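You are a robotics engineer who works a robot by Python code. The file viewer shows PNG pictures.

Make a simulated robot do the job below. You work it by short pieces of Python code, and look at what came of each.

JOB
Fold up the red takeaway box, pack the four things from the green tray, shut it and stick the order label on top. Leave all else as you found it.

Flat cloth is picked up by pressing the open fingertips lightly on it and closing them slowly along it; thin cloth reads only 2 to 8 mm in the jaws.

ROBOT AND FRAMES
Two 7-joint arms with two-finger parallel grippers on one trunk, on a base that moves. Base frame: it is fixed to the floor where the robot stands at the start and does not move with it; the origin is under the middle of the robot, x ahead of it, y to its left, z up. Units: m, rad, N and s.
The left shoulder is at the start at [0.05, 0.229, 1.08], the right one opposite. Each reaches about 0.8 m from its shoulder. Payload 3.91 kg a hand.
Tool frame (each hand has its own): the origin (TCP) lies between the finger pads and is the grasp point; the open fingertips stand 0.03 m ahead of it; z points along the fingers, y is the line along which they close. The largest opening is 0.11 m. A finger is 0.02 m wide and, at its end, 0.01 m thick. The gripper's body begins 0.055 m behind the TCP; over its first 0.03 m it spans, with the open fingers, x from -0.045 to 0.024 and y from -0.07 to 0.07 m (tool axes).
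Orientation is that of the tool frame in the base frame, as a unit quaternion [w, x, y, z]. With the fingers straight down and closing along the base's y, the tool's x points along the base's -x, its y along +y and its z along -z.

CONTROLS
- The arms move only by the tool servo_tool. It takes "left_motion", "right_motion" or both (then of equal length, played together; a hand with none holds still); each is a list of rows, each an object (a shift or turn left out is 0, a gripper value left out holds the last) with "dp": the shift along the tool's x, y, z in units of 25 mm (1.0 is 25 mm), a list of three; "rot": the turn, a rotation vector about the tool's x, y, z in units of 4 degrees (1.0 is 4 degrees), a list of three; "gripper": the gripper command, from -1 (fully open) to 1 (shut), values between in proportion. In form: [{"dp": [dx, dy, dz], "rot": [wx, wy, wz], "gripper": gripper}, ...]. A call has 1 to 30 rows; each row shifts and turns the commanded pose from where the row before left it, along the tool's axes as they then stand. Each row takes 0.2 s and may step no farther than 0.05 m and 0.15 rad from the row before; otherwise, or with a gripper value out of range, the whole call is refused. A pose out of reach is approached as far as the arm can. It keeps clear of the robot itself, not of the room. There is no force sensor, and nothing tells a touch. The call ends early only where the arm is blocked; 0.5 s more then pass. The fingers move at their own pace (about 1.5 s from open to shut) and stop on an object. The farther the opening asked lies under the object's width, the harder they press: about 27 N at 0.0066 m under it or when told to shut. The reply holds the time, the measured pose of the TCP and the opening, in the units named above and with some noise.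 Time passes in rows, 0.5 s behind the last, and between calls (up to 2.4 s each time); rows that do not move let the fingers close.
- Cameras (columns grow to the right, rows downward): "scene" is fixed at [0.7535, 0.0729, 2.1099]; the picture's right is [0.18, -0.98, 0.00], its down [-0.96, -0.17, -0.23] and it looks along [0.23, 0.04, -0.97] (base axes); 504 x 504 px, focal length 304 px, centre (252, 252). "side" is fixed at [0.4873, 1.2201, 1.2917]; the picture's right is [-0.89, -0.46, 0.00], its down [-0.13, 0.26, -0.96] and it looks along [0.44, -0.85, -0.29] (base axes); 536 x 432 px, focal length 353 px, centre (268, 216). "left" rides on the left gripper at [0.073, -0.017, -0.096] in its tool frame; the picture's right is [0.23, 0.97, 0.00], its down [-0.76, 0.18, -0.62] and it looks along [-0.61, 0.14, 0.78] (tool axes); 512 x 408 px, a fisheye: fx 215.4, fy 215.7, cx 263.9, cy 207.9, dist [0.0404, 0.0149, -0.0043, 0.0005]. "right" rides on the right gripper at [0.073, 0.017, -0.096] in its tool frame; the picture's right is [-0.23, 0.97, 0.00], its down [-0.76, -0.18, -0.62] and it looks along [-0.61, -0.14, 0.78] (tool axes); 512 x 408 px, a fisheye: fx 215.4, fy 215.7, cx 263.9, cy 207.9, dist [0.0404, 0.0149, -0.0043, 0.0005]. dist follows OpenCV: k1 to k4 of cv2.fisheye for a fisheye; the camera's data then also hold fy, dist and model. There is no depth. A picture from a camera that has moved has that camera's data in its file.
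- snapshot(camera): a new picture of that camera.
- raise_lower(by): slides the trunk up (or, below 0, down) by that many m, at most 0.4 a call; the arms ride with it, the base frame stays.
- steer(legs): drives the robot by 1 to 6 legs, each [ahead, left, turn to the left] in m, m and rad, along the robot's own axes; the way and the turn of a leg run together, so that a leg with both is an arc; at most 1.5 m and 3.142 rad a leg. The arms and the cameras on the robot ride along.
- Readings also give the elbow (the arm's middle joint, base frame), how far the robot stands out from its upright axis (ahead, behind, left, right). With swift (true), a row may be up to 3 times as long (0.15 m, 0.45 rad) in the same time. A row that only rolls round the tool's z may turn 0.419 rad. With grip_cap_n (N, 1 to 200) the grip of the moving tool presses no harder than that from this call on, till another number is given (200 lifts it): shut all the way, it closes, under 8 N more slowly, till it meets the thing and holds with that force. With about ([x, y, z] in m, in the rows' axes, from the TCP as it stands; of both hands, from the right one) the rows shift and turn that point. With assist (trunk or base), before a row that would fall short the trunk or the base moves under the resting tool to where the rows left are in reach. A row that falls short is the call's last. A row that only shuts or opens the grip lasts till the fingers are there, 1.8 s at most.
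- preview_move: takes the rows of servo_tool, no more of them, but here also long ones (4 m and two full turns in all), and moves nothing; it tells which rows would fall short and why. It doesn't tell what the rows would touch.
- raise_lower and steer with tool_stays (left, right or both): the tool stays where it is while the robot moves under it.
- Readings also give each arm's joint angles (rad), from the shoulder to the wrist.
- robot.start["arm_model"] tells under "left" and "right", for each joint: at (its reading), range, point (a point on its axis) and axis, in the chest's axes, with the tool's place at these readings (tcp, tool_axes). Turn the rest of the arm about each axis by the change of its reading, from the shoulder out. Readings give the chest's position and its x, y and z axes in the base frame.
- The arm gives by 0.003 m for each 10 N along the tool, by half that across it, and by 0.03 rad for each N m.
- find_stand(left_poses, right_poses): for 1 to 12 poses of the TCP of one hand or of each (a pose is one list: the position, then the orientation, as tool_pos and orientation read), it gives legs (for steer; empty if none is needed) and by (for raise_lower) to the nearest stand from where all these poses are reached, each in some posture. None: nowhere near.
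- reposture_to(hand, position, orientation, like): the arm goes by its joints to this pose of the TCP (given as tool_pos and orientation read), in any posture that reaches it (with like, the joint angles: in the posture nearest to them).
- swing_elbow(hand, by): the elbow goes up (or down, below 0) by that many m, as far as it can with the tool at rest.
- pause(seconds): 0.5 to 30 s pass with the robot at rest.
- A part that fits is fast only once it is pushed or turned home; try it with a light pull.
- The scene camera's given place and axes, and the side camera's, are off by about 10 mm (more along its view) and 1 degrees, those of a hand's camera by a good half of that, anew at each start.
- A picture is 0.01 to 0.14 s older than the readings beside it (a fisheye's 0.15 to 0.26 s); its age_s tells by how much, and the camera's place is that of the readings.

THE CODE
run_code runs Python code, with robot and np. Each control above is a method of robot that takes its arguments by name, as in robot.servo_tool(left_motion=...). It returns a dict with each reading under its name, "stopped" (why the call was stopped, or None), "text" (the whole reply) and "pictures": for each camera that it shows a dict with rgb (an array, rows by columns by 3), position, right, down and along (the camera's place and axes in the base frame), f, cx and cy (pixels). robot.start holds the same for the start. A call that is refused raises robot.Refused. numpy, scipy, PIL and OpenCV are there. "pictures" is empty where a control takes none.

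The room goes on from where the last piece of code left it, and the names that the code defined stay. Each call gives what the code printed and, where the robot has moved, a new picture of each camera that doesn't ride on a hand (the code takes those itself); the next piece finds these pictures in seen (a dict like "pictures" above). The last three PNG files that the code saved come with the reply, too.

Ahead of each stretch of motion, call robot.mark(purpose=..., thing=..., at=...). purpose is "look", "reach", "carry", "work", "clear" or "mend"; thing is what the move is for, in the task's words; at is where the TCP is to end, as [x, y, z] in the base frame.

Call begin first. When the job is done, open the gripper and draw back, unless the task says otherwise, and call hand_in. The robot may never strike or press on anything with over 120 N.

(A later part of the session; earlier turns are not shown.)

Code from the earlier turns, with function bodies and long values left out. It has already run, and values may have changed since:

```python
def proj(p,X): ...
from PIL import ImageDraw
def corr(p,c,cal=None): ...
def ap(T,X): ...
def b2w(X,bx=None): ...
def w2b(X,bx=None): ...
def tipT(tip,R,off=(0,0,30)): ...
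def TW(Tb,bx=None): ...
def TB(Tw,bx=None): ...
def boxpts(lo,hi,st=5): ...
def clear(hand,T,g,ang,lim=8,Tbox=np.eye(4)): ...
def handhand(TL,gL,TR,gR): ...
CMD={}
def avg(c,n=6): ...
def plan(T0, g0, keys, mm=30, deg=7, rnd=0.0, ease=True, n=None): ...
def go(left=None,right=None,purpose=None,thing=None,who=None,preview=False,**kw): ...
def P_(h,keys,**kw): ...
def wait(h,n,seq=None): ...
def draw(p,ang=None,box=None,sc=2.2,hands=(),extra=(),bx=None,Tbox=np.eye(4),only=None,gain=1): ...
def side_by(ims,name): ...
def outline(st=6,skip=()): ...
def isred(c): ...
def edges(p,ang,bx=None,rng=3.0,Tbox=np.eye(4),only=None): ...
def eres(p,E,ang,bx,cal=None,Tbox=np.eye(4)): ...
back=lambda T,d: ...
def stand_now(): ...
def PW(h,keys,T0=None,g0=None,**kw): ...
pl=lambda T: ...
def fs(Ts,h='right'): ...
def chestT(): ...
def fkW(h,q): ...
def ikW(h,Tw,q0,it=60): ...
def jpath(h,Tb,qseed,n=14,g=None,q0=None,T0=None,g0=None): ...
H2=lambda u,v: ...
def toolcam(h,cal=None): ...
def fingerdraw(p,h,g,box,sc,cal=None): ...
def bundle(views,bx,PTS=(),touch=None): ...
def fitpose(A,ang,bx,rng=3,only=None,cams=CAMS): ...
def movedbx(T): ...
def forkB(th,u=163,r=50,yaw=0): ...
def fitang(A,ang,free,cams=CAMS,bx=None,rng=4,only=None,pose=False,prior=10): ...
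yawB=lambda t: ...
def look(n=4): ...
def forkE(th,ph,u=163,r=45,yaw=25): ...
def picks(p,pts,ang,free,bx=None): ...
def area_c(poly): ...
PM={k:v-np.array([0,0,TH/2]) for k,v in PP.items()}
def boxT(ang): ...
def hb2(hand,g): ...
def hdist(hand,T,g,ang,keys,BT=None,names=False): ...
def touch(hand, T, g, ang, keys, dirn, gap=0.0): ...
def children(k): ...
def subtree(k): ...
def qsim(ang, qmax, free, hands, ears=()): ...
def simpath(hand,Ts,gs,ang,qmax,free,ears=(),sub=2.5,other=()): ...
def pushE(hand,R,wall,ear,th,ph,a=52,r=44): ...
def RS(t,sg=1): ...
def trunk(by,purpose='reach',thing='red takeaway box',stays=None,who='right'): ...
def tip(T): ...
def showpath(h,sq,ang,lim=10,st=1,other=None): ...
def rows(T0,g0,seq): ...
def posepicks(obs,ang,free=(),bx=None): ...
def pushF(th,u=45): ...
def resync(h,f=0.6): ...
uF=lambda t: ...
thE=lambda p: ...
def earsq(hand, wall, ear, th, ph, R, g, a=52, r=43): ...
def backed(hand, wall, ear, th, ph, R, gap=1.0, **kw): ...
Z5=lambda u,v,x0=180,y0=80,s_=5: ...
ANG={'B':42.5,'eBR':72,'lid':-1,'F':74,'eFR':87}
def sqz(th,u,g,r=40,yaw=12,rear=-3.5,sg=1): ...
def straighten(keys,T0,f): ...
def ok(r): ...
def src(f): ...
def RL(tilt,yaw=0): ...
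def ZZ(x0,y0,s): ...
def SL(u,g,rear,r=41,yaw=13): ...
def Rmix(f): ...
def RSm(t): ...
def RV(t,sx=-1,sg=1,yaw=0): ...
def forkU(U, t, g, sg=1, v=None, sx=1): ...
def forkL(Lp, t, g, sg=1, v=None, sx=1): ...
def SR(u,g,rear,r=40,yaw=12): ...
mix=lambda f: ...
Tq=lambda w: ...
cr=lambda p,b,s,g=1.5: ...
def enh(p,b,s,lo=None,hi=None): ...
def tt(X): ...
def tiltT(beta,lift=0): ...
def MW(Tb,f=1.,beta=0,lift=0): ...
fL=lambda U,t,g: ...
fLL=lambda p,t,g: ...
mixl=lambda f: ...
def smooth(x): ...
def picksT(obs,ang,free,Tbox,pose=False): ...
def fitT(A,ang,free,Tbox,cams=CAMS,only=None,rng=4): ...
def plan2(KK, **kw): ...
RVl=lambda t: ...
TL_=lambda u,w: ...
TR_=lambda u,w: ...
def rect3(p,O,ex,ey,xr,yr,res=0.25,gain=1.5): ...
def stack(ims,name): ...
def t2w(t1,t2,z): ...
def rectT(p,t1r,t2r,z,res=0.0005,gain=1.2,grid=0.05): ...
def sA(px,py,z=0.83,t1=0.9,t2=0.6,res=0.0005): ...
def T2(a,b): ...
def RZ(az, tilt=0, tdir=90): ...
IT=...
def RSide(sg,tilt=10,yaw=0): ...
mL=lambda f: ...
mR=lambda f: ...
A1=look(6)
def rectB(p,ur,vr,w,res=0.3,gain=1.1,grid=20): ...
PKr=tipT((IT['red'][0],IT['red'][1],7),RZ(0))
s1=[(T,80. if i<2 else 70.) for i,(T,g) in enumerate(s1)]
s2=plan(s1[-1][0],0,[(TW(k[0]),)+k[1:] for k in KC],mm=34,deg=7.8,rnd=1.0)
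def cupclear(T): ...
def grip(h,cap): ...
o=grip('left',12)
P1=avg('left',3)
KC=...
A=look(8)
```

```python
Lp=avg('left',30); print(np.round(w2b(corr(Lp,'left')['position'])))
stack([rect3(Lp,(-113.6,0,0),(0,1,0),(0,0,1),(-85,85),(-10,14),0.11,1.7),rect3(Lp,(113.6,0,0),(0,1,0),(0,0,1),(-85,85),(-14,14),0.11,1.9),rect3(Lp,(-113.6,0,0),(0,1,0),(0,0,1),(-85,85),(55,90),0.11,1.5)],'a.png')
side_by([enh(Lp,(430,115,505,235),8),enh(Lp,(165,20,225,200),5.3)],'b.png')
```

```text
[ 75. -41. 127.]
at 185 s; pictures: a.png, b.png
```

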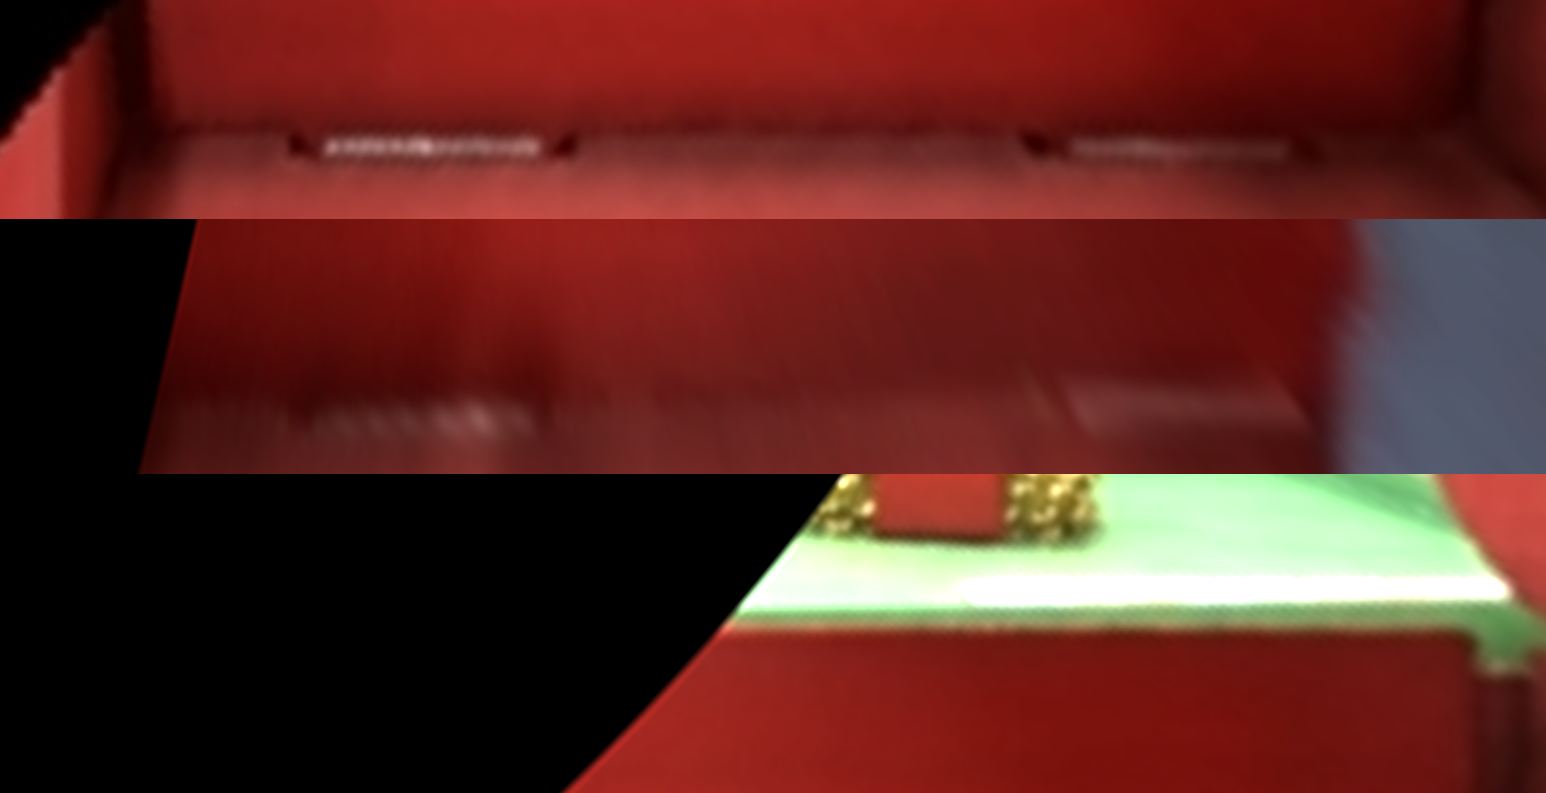

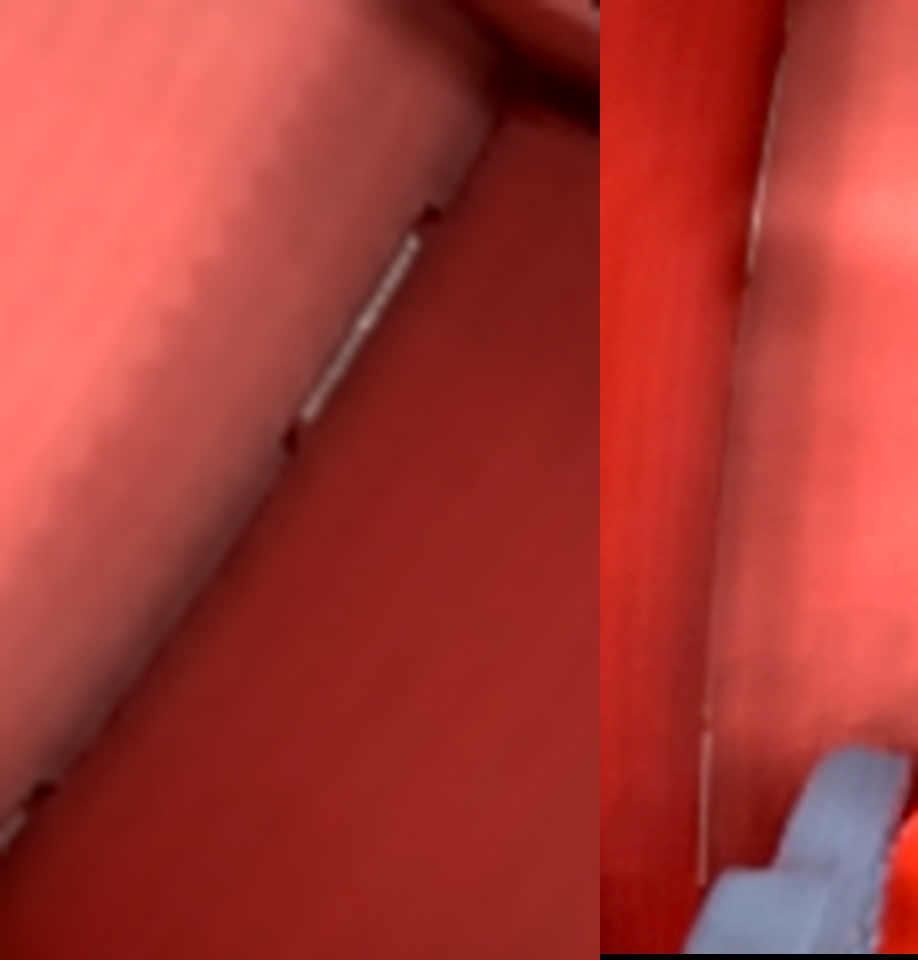

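```python
r=go(left=[(TW(tipT((55,33,6.3),RZ(-90))),0.),(TW(tipT((55,33,6.3),RZ(-90))),67.)],purpose='clear',thing='kimchi cup')
s3=P_('left',[(tipT((54,31,75),RZ(-90)),67,0.8),(tipT((35,18,104),RZ(-90)),67),(tipT((-19,5,108),RZ(-90)),67)],mm=30,rnd=0.7)
r=go(left=s3,purpose='reach',thing='broth cup',grip_cap_n=200)
Lp=avg('left',30); print(np.round(w2b(corr(Lp,'left')['position'])))
side_by([cr(Lp,(0,0,512,408),3.4,1.2)],'b.png')
stack([rect3(Lp,(-113.6,0,0),(0,1,0),(0,0,1),(-85,85),(-10,12),0.11,1.6),rect3(Lp,(113.6,0,0),(0,1,0),(0,0,1),(-85,85),(-10,12),0.11,1.6),rect3(Lp,(-113.6,0,0),(0,1,0),(0,0,1),(-85,85),(60,95),0.11,1.3),rect3(Lp,(113.6,0,0),(0,1,0),(0,0,1),(-85,85),(60,95),0.11,1.3)],'a.png')
```

```text
t=186.1 stopped: None chest [0.3128, -0.0704, 1.071]
left tcpB [54.5 33.4 36.7] err [-0.5  0.4  0.4] 0.2deg open 67.4 [ 1.48 -0.14 -1.59  1.06 -1.65  1.53 -1.92]
right tcpB [293.6  32.6 166.1] err [-0.4  0.4 -0.1] 0.0deg open 14.0 [ 0.81  1.26 -0.74  1.41 -0.51  1.3  -1.44]
t=188.3 stopped: None chest [0.3128, -0.0705, 1.071]
left tcpB [-18.6   3.5 139.8] err [ 0.4 -1.5  1.8] 0.2deg open 67.4 [ 1.64  0.13 -1.46  1.46 -1.52  1.7  -1.79]
right tcpB [293.7  32.7 166.1] err [-0.3  0.4 -0.1] 0.1deg open 14.0 [ 0.81  1.26 -0.74  1.41 -0.51  1.3  -1.44]
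[  2. -69. 228.]
at 188 s; pictures: scene, side, b.png, a.png
```

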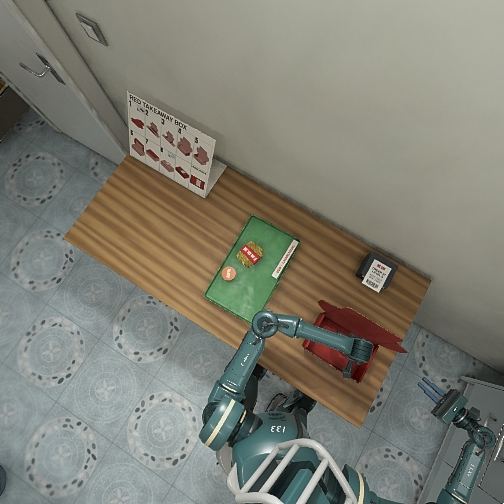

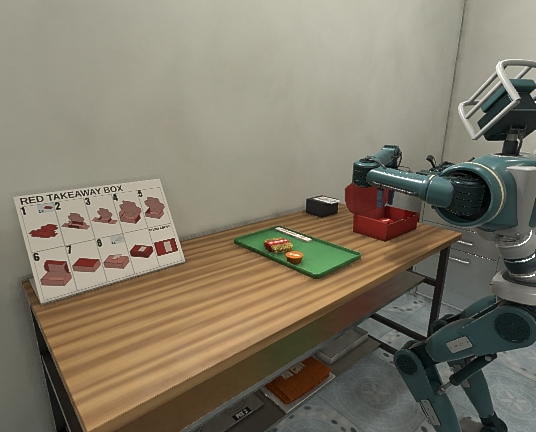

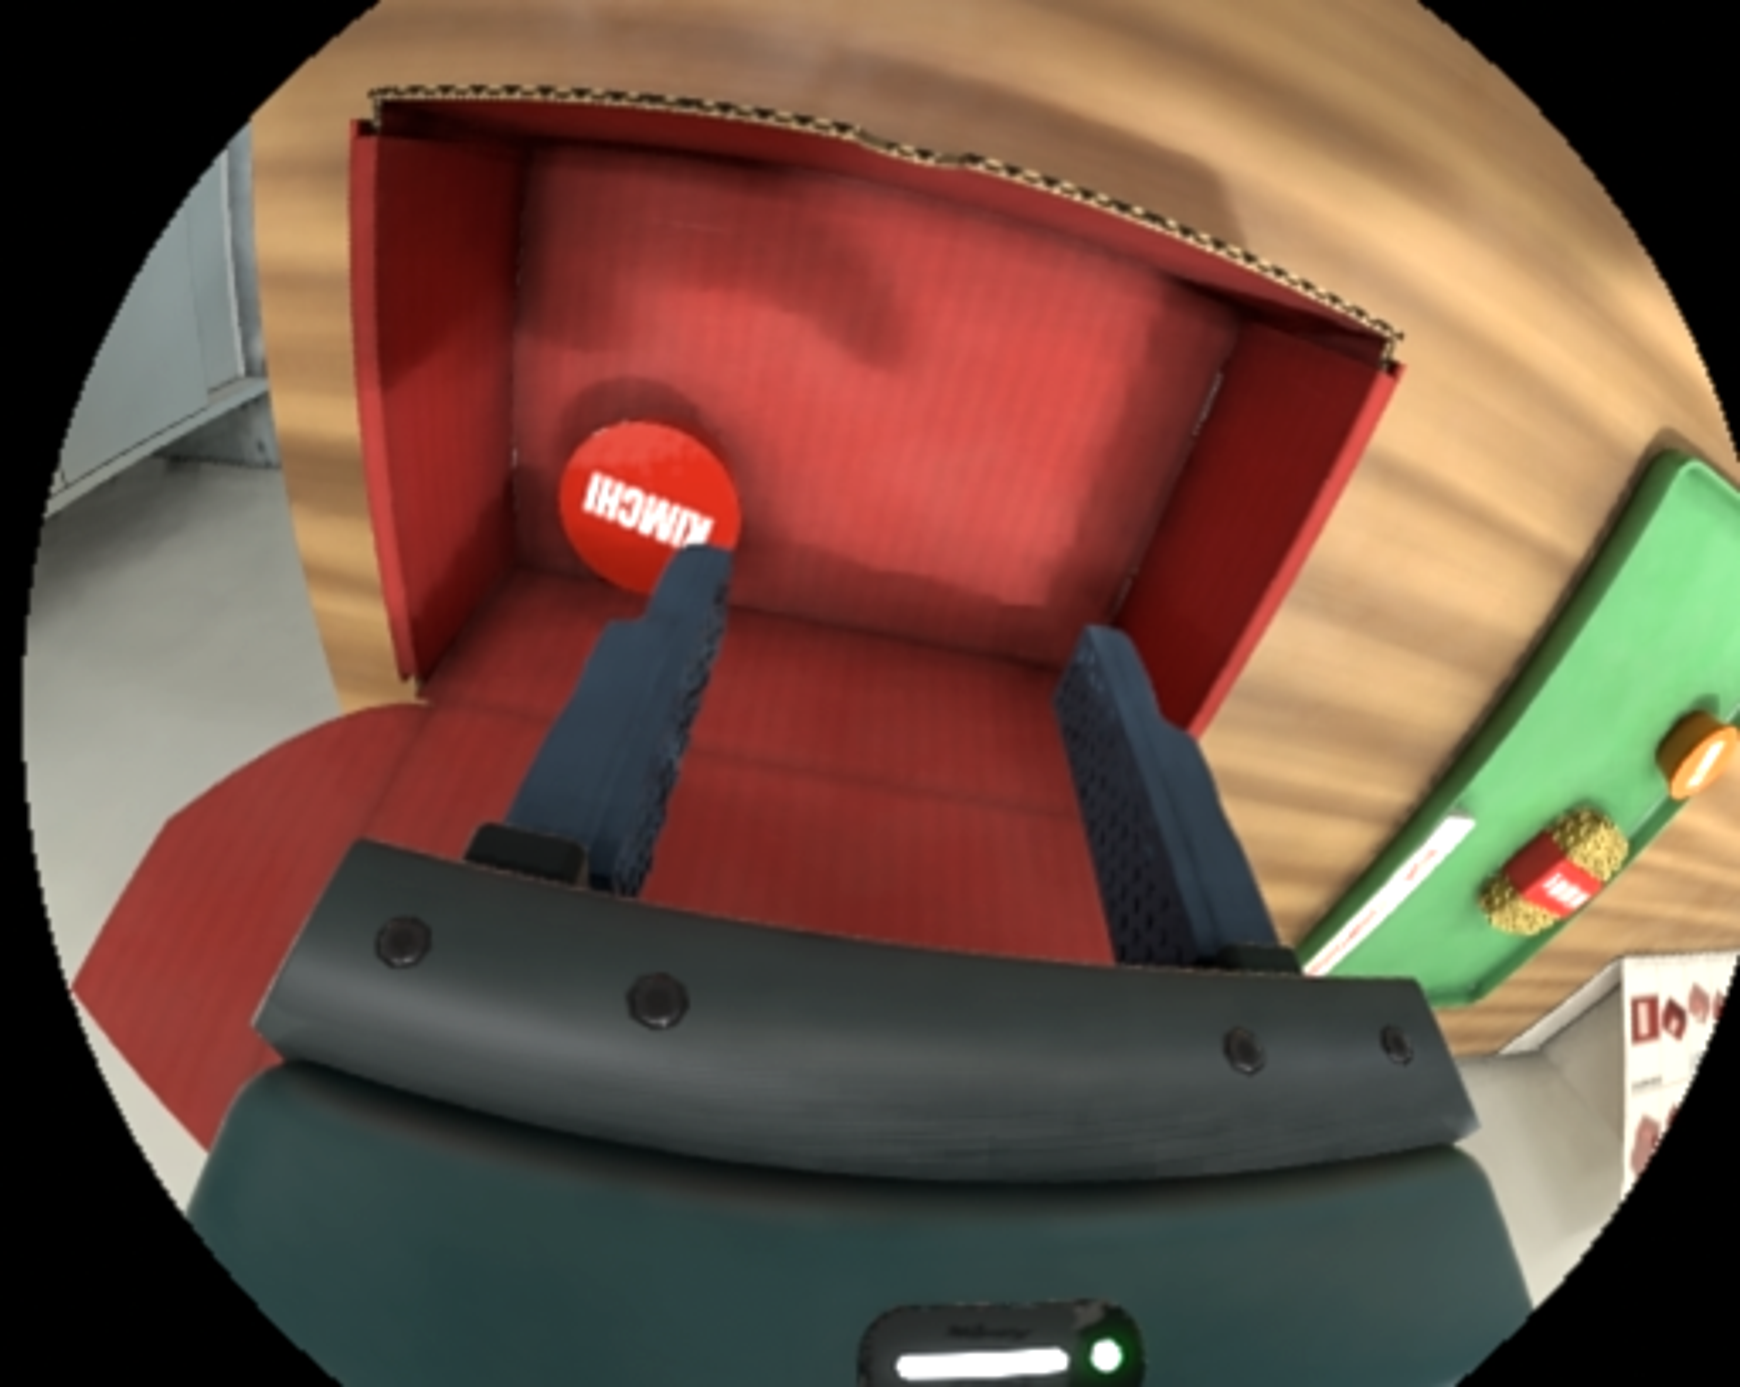

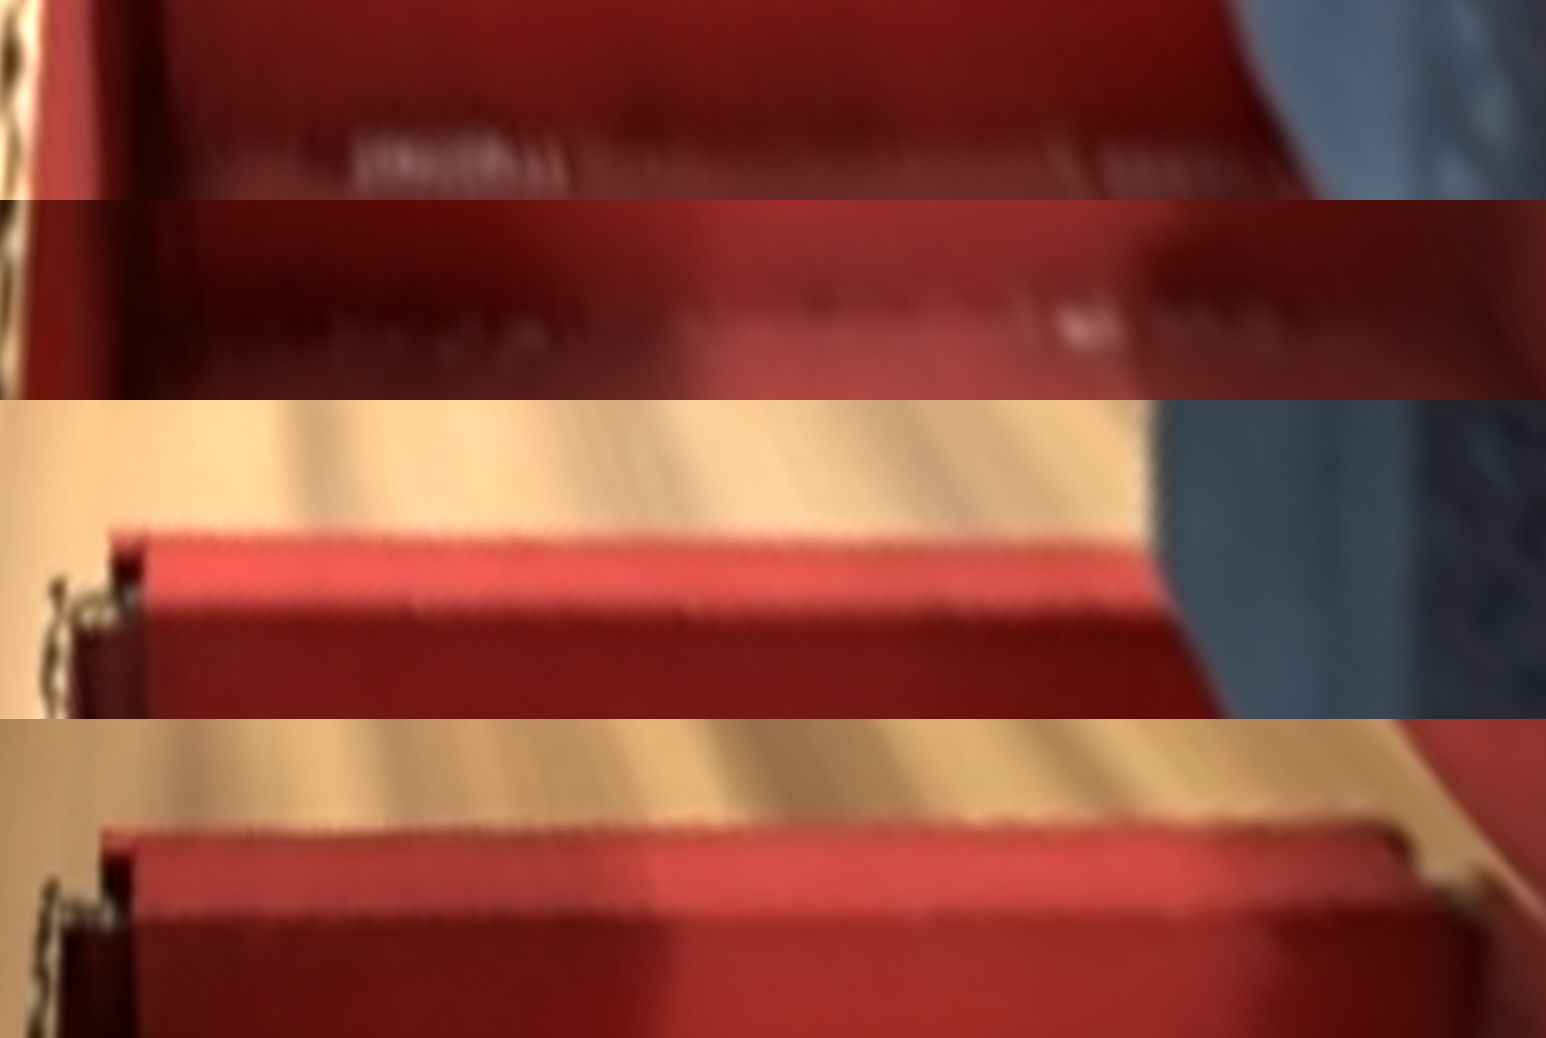

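```python
uo,vo=IT['orange'][:2]
s1=P_('left',[(tipT((-150,-10,112),RZ(-68)),72),(tipT((-420,5,100),RZ(-22)),78),(tipT((uo+6,vo,62),RZ(-5)),78,0.8),(tipT((uo-1,vo+1.5,6),RZ(-5)),72,0.6)],mm=36,deg=7.8,rnd=1.0)
KC=[(tipT((uo+8,vo-4,60),RZ(-7)),0),(tipT((-300,-25,114),RZ(-42)),0),(tipT((-60,-30,116),RZ(-77)),0),(tipT((48,-29,106),RZ(-90)),0),(tipT((55,-28,55),RZ(-90)),0,0.8),(tipT((54.5,-28.5,5.4),RZ(-90)),0,0.55)]
s2=plan(s1[-1][0],0,[(TW(k[0]),)+k[1:] for k in KC],mm=36,deg=7.8,rnd=1.0)
showpath('left',s1[::2],ANG,lim=30)
for T,g in s2[8:]: Tb=TB(T); print(np.round(tip(Tb)),clear('left',Tb,58,ANG,25),'cup',cupclear(Tb))
r=go(left=s1+s2,preview=True)
if ok(r):
    r=go(left=s1,purpose='reach',thing='broth cup',grip_cap_n=200)
    P1=avg('left',3); side_by([cr(P1,(0,0,512,408),1.8,1.1),rectB(P1,(-590,-430),(-40,180),26.5)],'a.png')
```

```text
[-34.   3. 108.] 68 {} tab 110.0 
[-98.  -4. 110.] 70 {} tab 111.9 
[-167.   -8.  111.] 72 {} tab 112.5 
[-236.   -5.  108.] 74 {} tab 109.7 
[-305.   -1.  105.] 75 {} tab 106.6 
[-375.    2.  102.] 77 {} tab 103.5 
[-438.    7.   93.] 78 {} tab 94.8 
[-490.   13.   76.] 78 {} tab 77.0 
[-528.   18.   50.] 77 {} tab 51.7 
[-535.   19.   14.] 73 {} tab 15.8 
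[-298.  -24.  112.] {} cup 140
[-263.  -26.  114.] {} cup 119
[-228.  -27.  115.] {} cup 90
[-192.  -27.  115.] {} cup 59
[-157.  -28.  115.] {} cup 38
[-122.  -29.  115.] {} cup 37
[-86. -29. 116.] {} cup 37
[-51. -30. 115.] {} cup 43
[-16. -30. 112.] {} cup 41
[ 18. -29. 108.] {} cup 38
[ 42. -29.  96.] {} cup 30
[ 52. -28.  74.] {'sR': 'f-:22', 'iR': 'f-:24'} cup 25
[ 54. -28.  49.] {'eFR': 'F-:20', 'oR': 'F-:20', 'sR': 'F-:15', 'iR': 'F-:16'} cup 21
[ 55. -28.  29.] {'eFR': 'F-:17', 'oR': 'F-:19', 'sR': 'F-:14', 'iR': 'F-:15'} cup 21
[ 55. -28.  13.] {'base': 'f+:13', 'eFR': 'F-:17', 'oR': 'c-:18', 'sR': 'F-:14', 'iR': 'c-:15'} cup 20
[ 55. -29.   5.] {'base': 'f+:5', 'eFR': 'c-:15', 'oR': 'c-:16', 'sR': 'c-:10', 'iR': 'c-:11'} cup 20
44 rows; every row is in reach
t=192.8 stopped: None chest [0.3128, -0.0705, 1.0707]
left tcpB [-536.2   19.2   37.4] err [-0.5  0.2  1.4] 0.4deg open 72.5 [ 1.4   1.28 -1.48  1.47 -1.61  1.5  -1.45]
right tcpB [293.7  32.6 166.1] err [-0.2  0.3 -0.1] 0.0deg open 14.0 [ 0.81  1.26 -0.74  1.41 -0.51  1.3  -1.44]
at 193 s; pictures: scene, side, a.png
```

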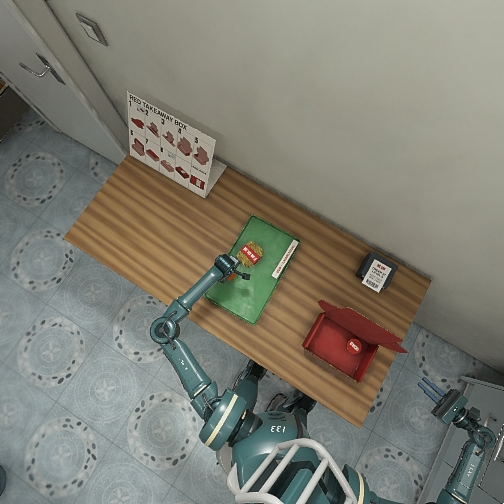

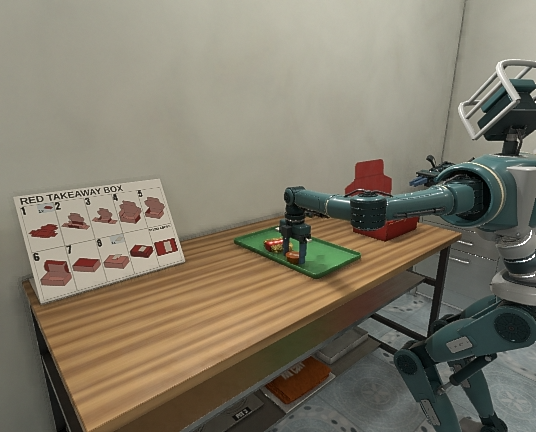

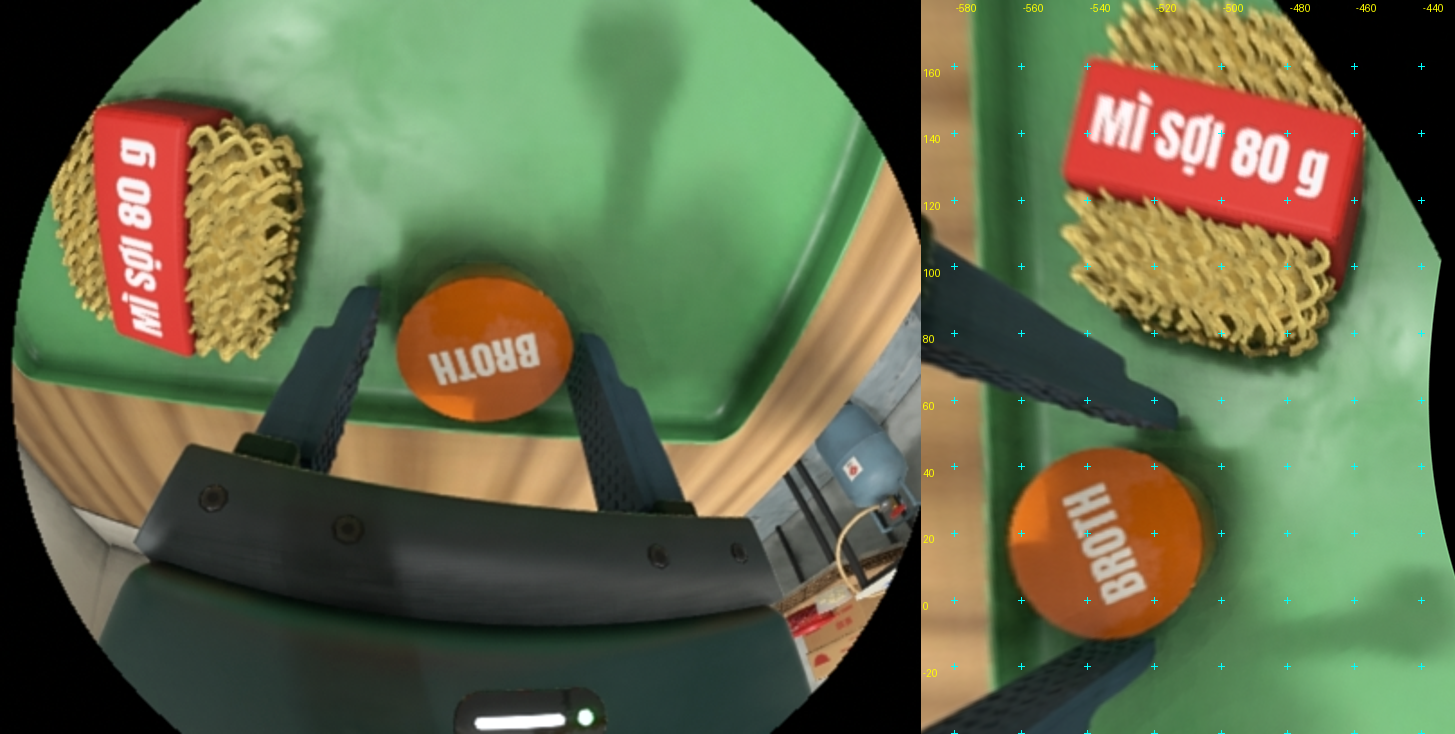

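```python
IT['noodle']=np.array([-501,133,30])
o=grip('left',12)
if 52<o<61:
    r=go(left=P_('left',KC,mm=36,deg=7.8,rnd=1.0),purpose='carry',thing='broth cup')
Lp=avg('left',30); print(np.round(w2b(corr(Lp,'left')['position'])))
side_by([cr(Lp,(0,0,512,408),2.4,1.3)],'b.png')
c0=proj(corr(Lp,'left'),b2w([[118,-74,73]]))[0].astype(int); print(c0)
side_by([cr(Lp,(c0[0]-35,max(0,c0[1]-35),c0[0]+35,max(0,c0[1]-35)+70),13,1.6),draw(Lp,ANG,(c0[0]-35,max(0,c0[1]-35),c0[0]+35,max(0,c0[1]-35)+70),13,gain=1.6,only=['oR','sR','iR','F','eFR'])],'a.png')
```

```text
t=194.0 stopped: None chest [0.3128, -0.0704, 1.0706]
left tcpB [-536.2   19.1   37.3] err [-0.5  0.1  1.3] 0.4deg open 58.0 [ 1.4   1.28 -1.48  1.47 -1.61  1.5  -1.45]
right tcpB [293.7  32.7 166.1] err [-0.3  0.4 -0.1] 0.0deg open 14.0 [ 0.81  1.26 -0.74  1.41 -0.51  1.3  -1.44]
t=199.1 stopped: None chest [0.3132, -0.0697, 1.069]
left tcpB [ 55.6 -30.7  37.8] err [ 1.1 -2.2  2.4] 0.2deg open 58.0 [ 1.49 -0.07 -1.61  1.36 -1.64  1.52 -1.68]
right tcpB [293.6  32.5 166.3] err [-0.3  0.3  0.1] 0.1deg open 14.0 [ 0.83  1.26 -0.76  1.41 -0.51  1.3  -1.44]
[  75. -103.  126.]
[104 143]
at 199 s; pictures: scene, side, b.png, a.png
```

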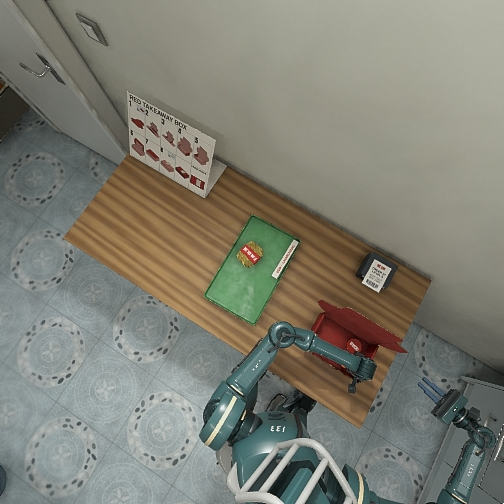

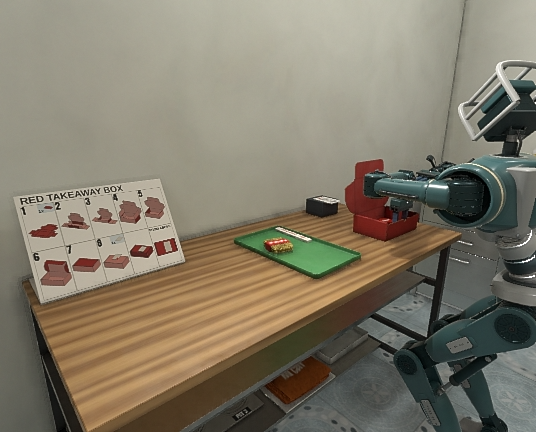

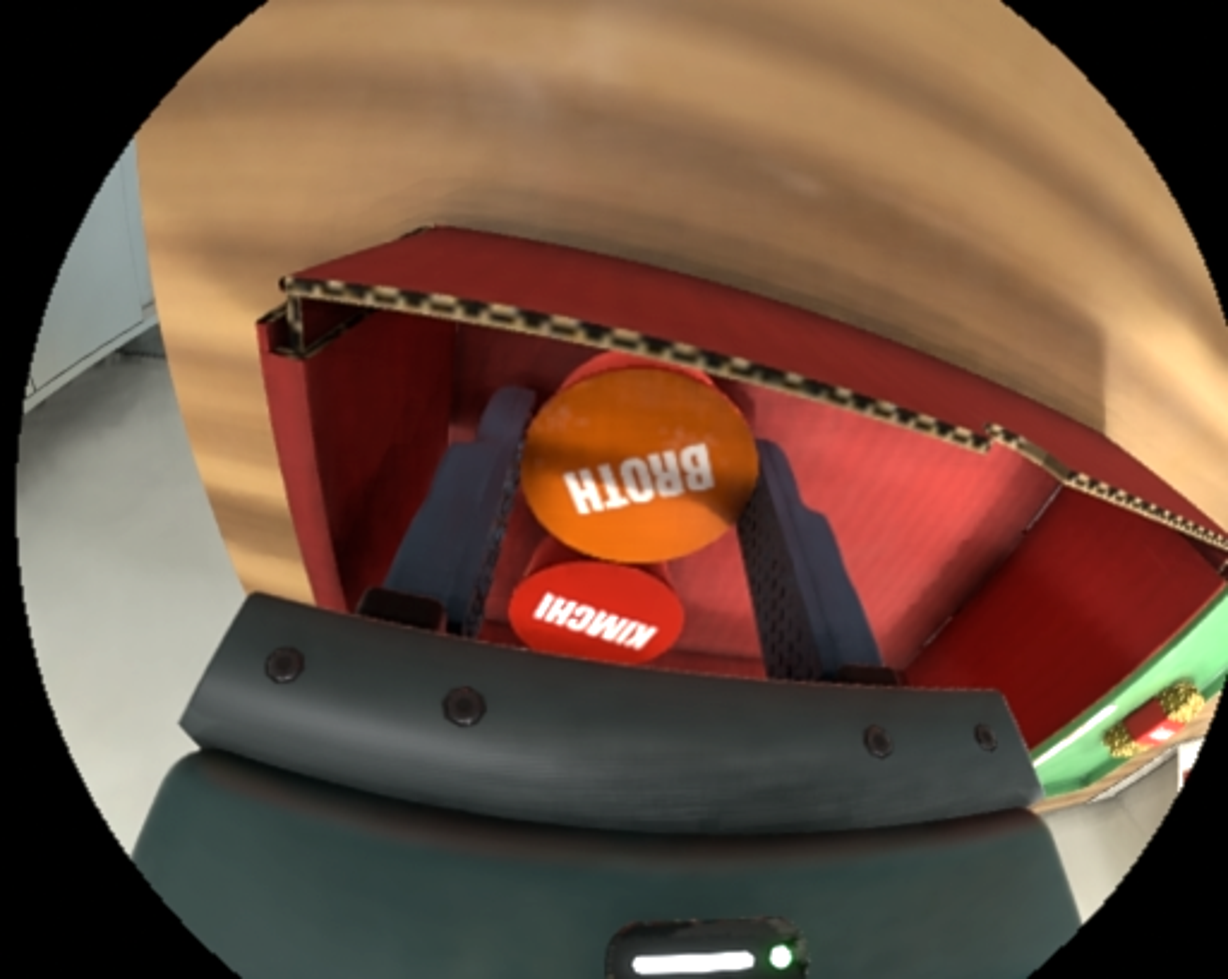

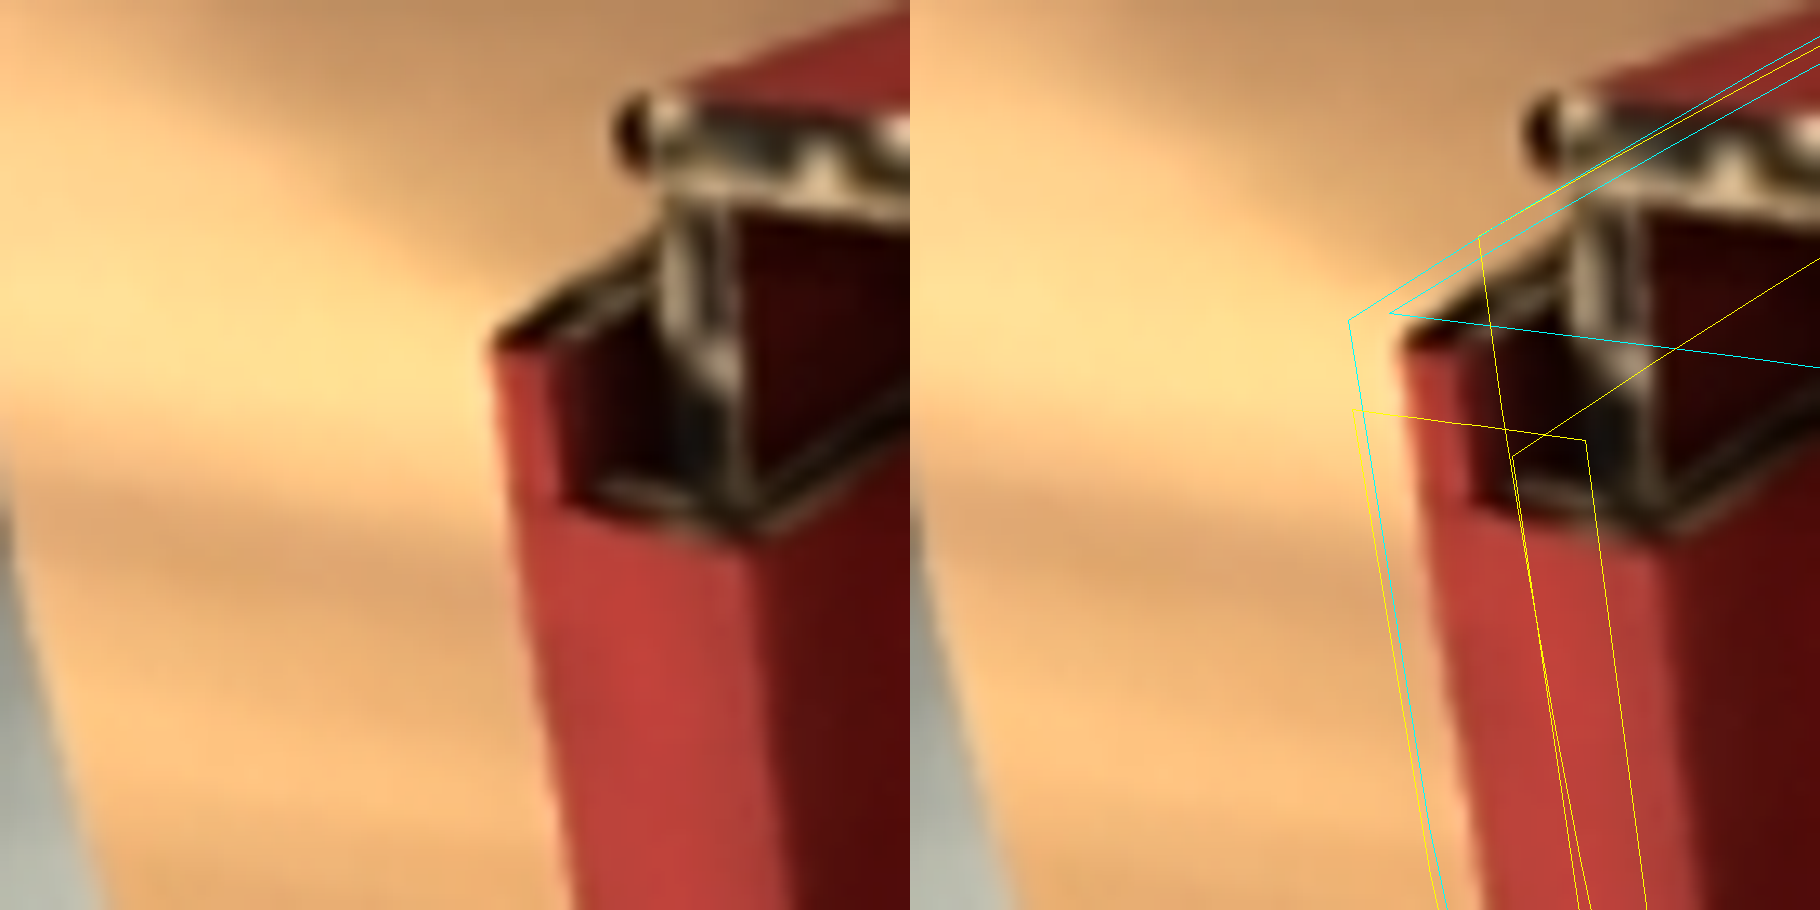

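```python
ims=[]
for v in(-74,-71):
    im=rect3(Lp,(0,v,0),(1,0,0),(0,0,1),(100,128),(58,86),0.035,2.0); d=ImageDraw.Draw(im)
    for x in range(100,129,2):
        for y in range(58,87,2): px,py=(x-100)/.035,(86-y)/.035; d.point([(px,py),(px+1,py),(px,py+1),(px+1,py+1)],fill=(0,255,255))
        d.text(((x-100)/.035+2,2),str(x),fill=(0,0,0))
    for y in range(58,87,2): d.text((2,(86-y)/.035),str(y),fill=(255,255,0))
    ims.append(im)
side_by(ims,'a.png')
```

```text
at 199 s; pictures: a.png
```

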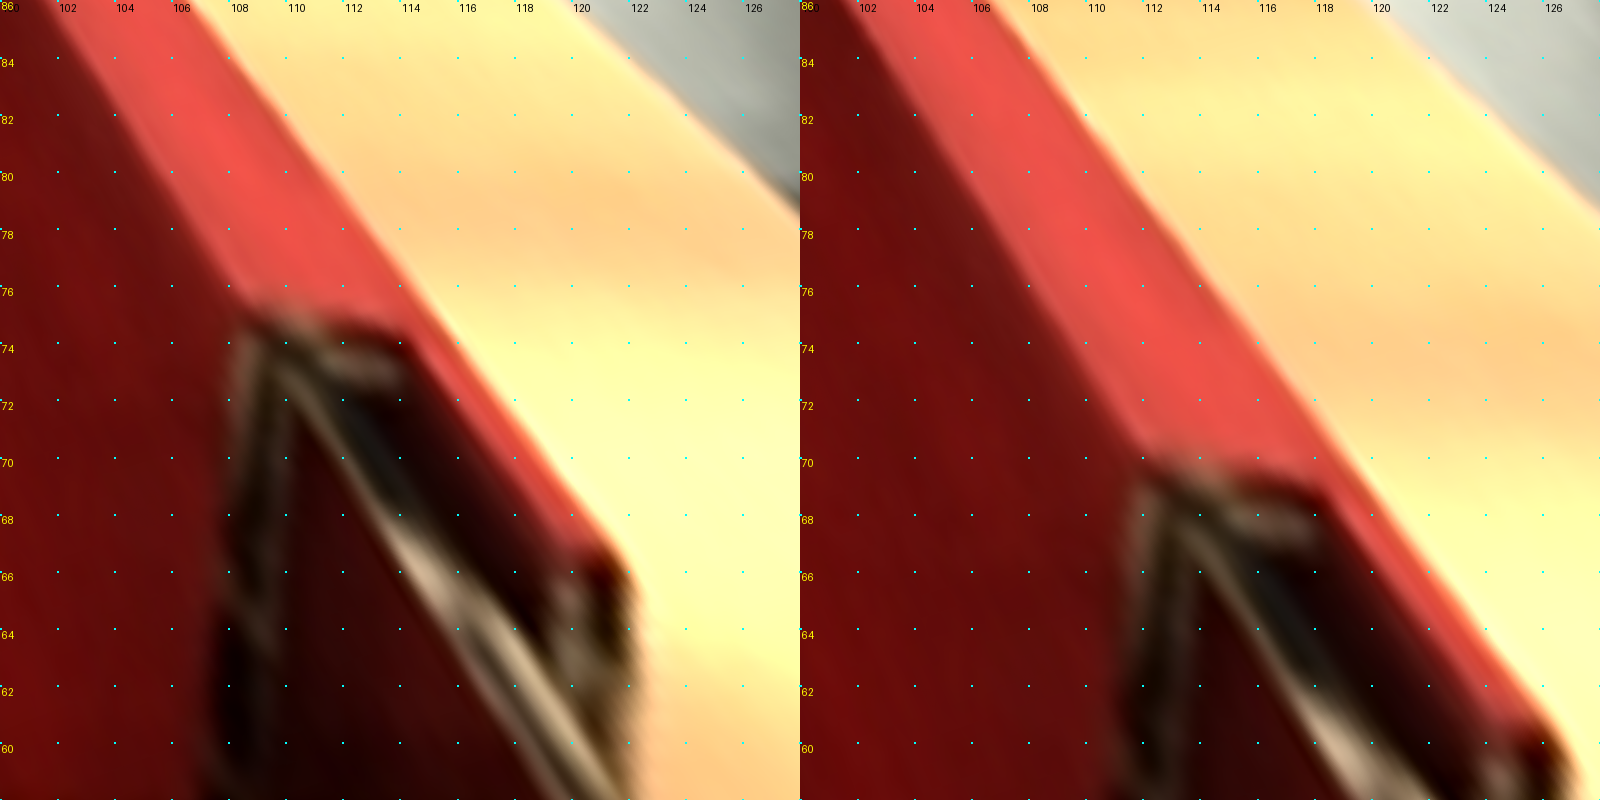

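```python
un,vn=IT['noodle'][:2]
rel=[(CMD['left'],67.)]
def nood(az):
    s1=plan(CMD['left'],67,[(TW(k[0]),)+k[1:] for k in [(tipT((53,-28,75),RZ(-90)),67,0.8),(tipT((25,-26,106),RZ(-90)),67),(tipT((-170,-15,112),RZ(-90+(az+90)*.3)),80),(tipT((-430,95,100),RZ(-90+(az+90)*.9)),100),(tipT((un+4,vn-3,62),RZ(az)),102,0.8),(tipT((un,vn+1,5),RZ(az)),98,0.6)]],mm=36,deg=7.8,rnd=1.0)
    KC=[(tipT((un+8,vn-8,58),RZ(az)),0),(tipT((-330,20,116),RZ(-90+(az+90)*.6)),0),(tipT((-150,-4,120),RZ(-90)),0),(tipT((-52,2,108),RZ(-90)),0),(tipT((-42,4,55),RZ(-90)),0,0.8),(tipT((-42,4,4.4),RZ(-90)),0,0.55)]
    return s1,KC,plan(s1[-1][0],0,[(TW(k[0]),)+k[1:] for k in KC],mm=34,deg=7.8,rnd=1.0)
s1,KC,s2=nood(-102)
from scipy.spatial import cKDTree
BT=boxT(ANG); TREE=cKDTree(np.vstack([ap(BT[k],PM[k]) for k in PM if k!='base']))
NB=boxpts((-54,-41,5),(54,41,35),5)
showpath('left',s1[::2],ANG,lim=30)
for T,g in s2[3:]: Tb=TB(T); print(np.round(tip(Tb)),clear('left',Tb,82,ANG,25),'noodles',round(TREE.query(ap(Tb,NB))[0].min()))
r=go(left=s1+s2,preview=True)
```

```text
[ 54. -28.  18.] 67 {'base': 'f+:18', 'eFR': 'F-:13', 'oR': 'F-:15', 'sR': 'F-:10', 'iR': 'F-:11'} tab 19.8 
[ 48. -28.  71.] 67 {'eFR': 'f-:26', 'oR': 'f-:28', 'sR': 'f-:22', 'iR': 'f-:24'} tab 72.5 
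[ -1. -25. 106.] 69 {} tab 107.2 
[-72. -21. 109.] 73 {} tab 110.5 
[-144.  -16.  111.] 78 {} tab 112.6 
[-212.    3.  110.] 83 {} tab 111.6 
[-278.   31.  107.] 88 {} tab 108.5 
[-344.   59.  104.] 93 {} tab 105.5 
[-410.   87.  100.] 98 {} tab 101.6 
[-462.  112.   82.] 101 {} tab 83.4 
[-495.  130.   51.] 101 {} tab 52.8 
[-500.  133.   14.] 99 {} tab 15.1 
[-446.   95.   75.] {} noodles 229
[-419.   77.   84.] {} noodles 199
[-392.   60.   94.] {} noodles 169
[-364.   42.  104.] {} noodles 141
[-336.   27.  112.] {} noodles 115
[-305.   17.  116.] {} noodles 87
[-271.   12.  117.] {} noodles 59
[-237.    8.  118.] {} noodles 38
[-204.    3.  119.] {} noodles 34
[-170.   -1.  119.] {} noodles 37
[-136.   -2.  118.] {} noodles 38
[-103.   -1.  114.] {} noodles 37
[-72.   1. 108.] {} noodles 31
[-52.   2.  93.] {'sL': 'f+:24', 'iL': 'f+:24'} noodles 26
[-45.   3.  69.] {'eFL': 'f+:24', 'eBL': 'f+:22', 'oL': 'f+:23', 'sL': 'f+:18', 'iL': 'f+:19'} noodles 27
[-42.   4.  46.] {'eFL': 'f+:24', 'eBL': 'F+:20', 'oL': 'F+:20', 'sL': 'F+:14', 'iL': 'F+:15'} noodles 24
[-42.   4.  27.] {'eFL': 'F+:18', 'eBL': 'F+:18', 'oL': 'F+:20', 'sL': 'F+:15', 'iL': 'F+:16'} noodles 22
[-42.   4.  12.] {'base': 'f+:12', 'eFL': 'F+:18', 'eBL': 'F+:18', 'oL': 'c+:18', 'sL': 'c+:14', 'iL': 'c+:14'} noodles 20
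[-42.   4.   4.] {'base': 'f+:4', 'eFL': 'F+:18', 'eBL': 'c+:16', 'oL': 'c+:16', 'sL': 'c+:11', 'iL': 'c+:12'} noodles 19
46 rows; left hand would fall short: row 10, 11, 12, 13, 14 (row 10: joint 7 at its end (1 is at the shoulder); short by 0.045 m and 0.0 rad; another posture of the arm reaches the last pose; with assist the robot looks for a place from which the rows are in reach)
at 199 s; pictures: scene, side
```

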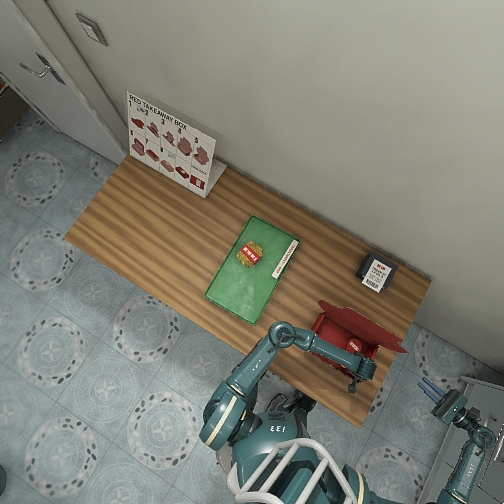

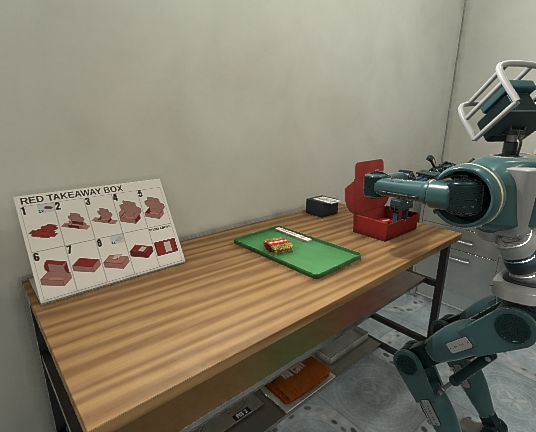

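```python
K1=[(tipT((53,-28,75),RZ(-90)),67,0.8),(tipT((25,-26,106),RZ(-82)),67),(tipT((-170,-18,112),RZ(-30)),78),(tipT((-320,35,108),RZ(15)),90),(tipT((-460,112,92),RZ(64)),100),(tipT((un+3,vn-2,56),RZ(78)),102,0.8),(tipT((un,vn+1,5),RZ(78)),98,0.6)]
s1=plan(CMD['left'],67,[(TW(k[0]),)+k[1:] for k in K1],mm=36,deg=8.2,rnd=1.0)
KC=[(tipT((un+8,vn-8,58),RZ(75)),0),(tipT((-340,15,116),RZ(38)),0),(tipT((-160,-12,120),RZ(10)),0),(tipT((-52,-3,108),RZ(0)),0),(tipT((-42,2,55),RZ(0)),0,0.8),(tipT((-42,2,4.6),RZ(0)),0,0.55)]
s2=plan(s1[-1][0],0,[(TW(k[0]),)+k[1:] for k in KC],mm=34,deg=7.8,rnd=1.0)
showpath('left',s1[::2],ANG,lim=40)
for T,g in s2[5:]: Tb=TB(T); print(np.round(tip(Tb)),clear('left',Tb,82,ANG,35),'noodles',round(TREE.query(ap(Tb,NB))[0].min()))
r=go(left=s1+s2,preview=True)
```

```text
[ 54. -28.  18.] 67 {'base': 'f+:18', 'F': 'f-:38', 'eFR': 'F-:13', 'eBR': 'F-:31', 'oR': 'F-:15', 'sR': 'F-:10', 'iR': 'F-:11'} tab 19.6 
[ 48. -28.  70.] 67 {'F': 'f+:38', 'eFR': 'f-:25', 'eBR': 'f-:39', 'oR': 'f-:27', 'sR': 'f-:22', 'iR': 'f-:23'} tab 71.1 
[  5. -25. 105.] 68 {} tab 106.5 
[-54. -23. 108.] 71 {'iL': 'f+:40'} tab 109.9 
[-114.  -20.  110.] 75 {} tab 111.8 
[-173.  -15.  112.] 78 {} tab 113.0 
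[-227.    2.  110.] 83 {'dL': 'body:37'} tab 112.0 
[-281.   21.  109.] 87 {} tab 110.5 
[-332.   42.  106.] 91 {} tab 107.9 
[-378.   67.  101.] 94 {} tab 102.9 
[-424.   92.   96.] 97 {} tab 97.7 
[-466.  115.   83.] 100 {} tab 85.0 
[-495.  130.   50.] 102 {} tab 51.9 
[-501.  134.   13.] 99 {} tab 14.9 
[-401.   59.   93.] {} noodles 162
[-376.   41.  103.] {} noodles 140
[-349.   24.  111.] {} noodles 125
[-320.   13.  116.] {} noodles 111
[-288.    7.  117.] {} noodles 87
[-256.    2.  118.] {} noodles 58
[-224.   -2.  119.] {} noodles 40
[-192.   -7.  119.] {} noodles 43
[-159.  -10.  119.] {} noodles 42
[-127.   -9.  116.] {} noodles 40
[-95.  -7. 113.] {} noodles 36
[-67.  -4. 106.] {'lid': 'body:33'} noodles 29
[-50.  -1.  89.] {'F': 'f+:31', 'lid': 'body:29', 'tuck': 'body:34'} noodles 16
[-45.   1.  66.] {'F': 'f+:27', 'B': 'f-:32', 'lid': 'body:24'} noodles 15
[-42.   2.  45.] {'F': 'F+:22', 'B': 'F-:25', 'lid': 'body:21'} noodles 17
[-42.   2.  26.] {'base': 'f+:26', 'F': 'F+:22', 'B': 'F-:23', 'lid': 'body:18'} noodles 18
[-42.   2.  12.] {'base': 'f+:12', 'F': 'c+:20', 'B': 'F-:21', 'lid': 'body:17'} noodles 18
[-42.   2.   5.] {'base': 'f+:5', 'F': 'c+:18', 'B': 'F-:20', 'lid': 'body:16'} noodles 18
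51 rows; every row is in reach
at 199 s; pictures: scene, side
```

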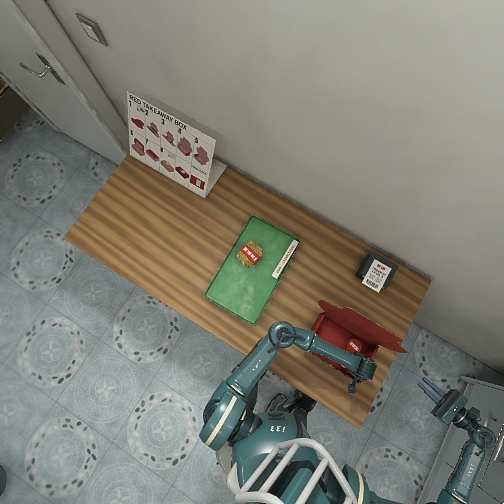

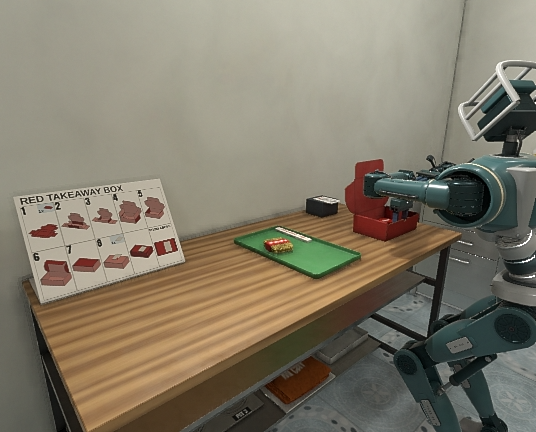

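```python
r=go(left=rel,purpose='clear',thing='broth cup')
r=go(left=s1,purpose='reach',thing='noodles',grip_cap_n=200)
P1=avg('left',4); side_by([cr(P1,(0,0,512,408),1.8,1.1),rectB(P1,(-580,-430),(60,220),30)],'a.png')
side_by([rectB(P1,(-420,-310),(70,320),11)],'b.png'); print(np.round(w2b(corr(P1,'left')['position'])))
```

```text
t=199.7 stopped: None chest [0.3133, -0.0698, 1.0689]
left tcpB [ 55.8 -30.5  35.1] err [ 1.3 -2.  -0.3] 0.3deg open 66.7 [ 1.49 -0.08 -1.61  1.36 -1.64  1.52 -1.68]
right tcpB [293.6  32.5 166.1] err [-0.3  0.3 -0.1] 0.0deg open 14.0 [ 0.83  1.26 -0.76  1.41 -0.51  1.3  -1.44]
t=205.7 stopped: None chest [0.3147, -0.0701, 1.0709]
left tcpB [-501.   132.9   36.4] err [-0.  -1.1  1.4] 0.3deg open 97.8 [ 1.46  0.85 -1.49  0.92 -1.63  1.52 -0.13]
right tcpB [293.7  32.7 166.2] err [-0.3  0.4  0. ] 0.0deg open 14.0 [ 0.82  1.26 -0.76  1.41 -0.5   1.29 -1.44]
[-504.  209.  126.]
at 206 s; pictures: scene, side, a.png, b.png
```

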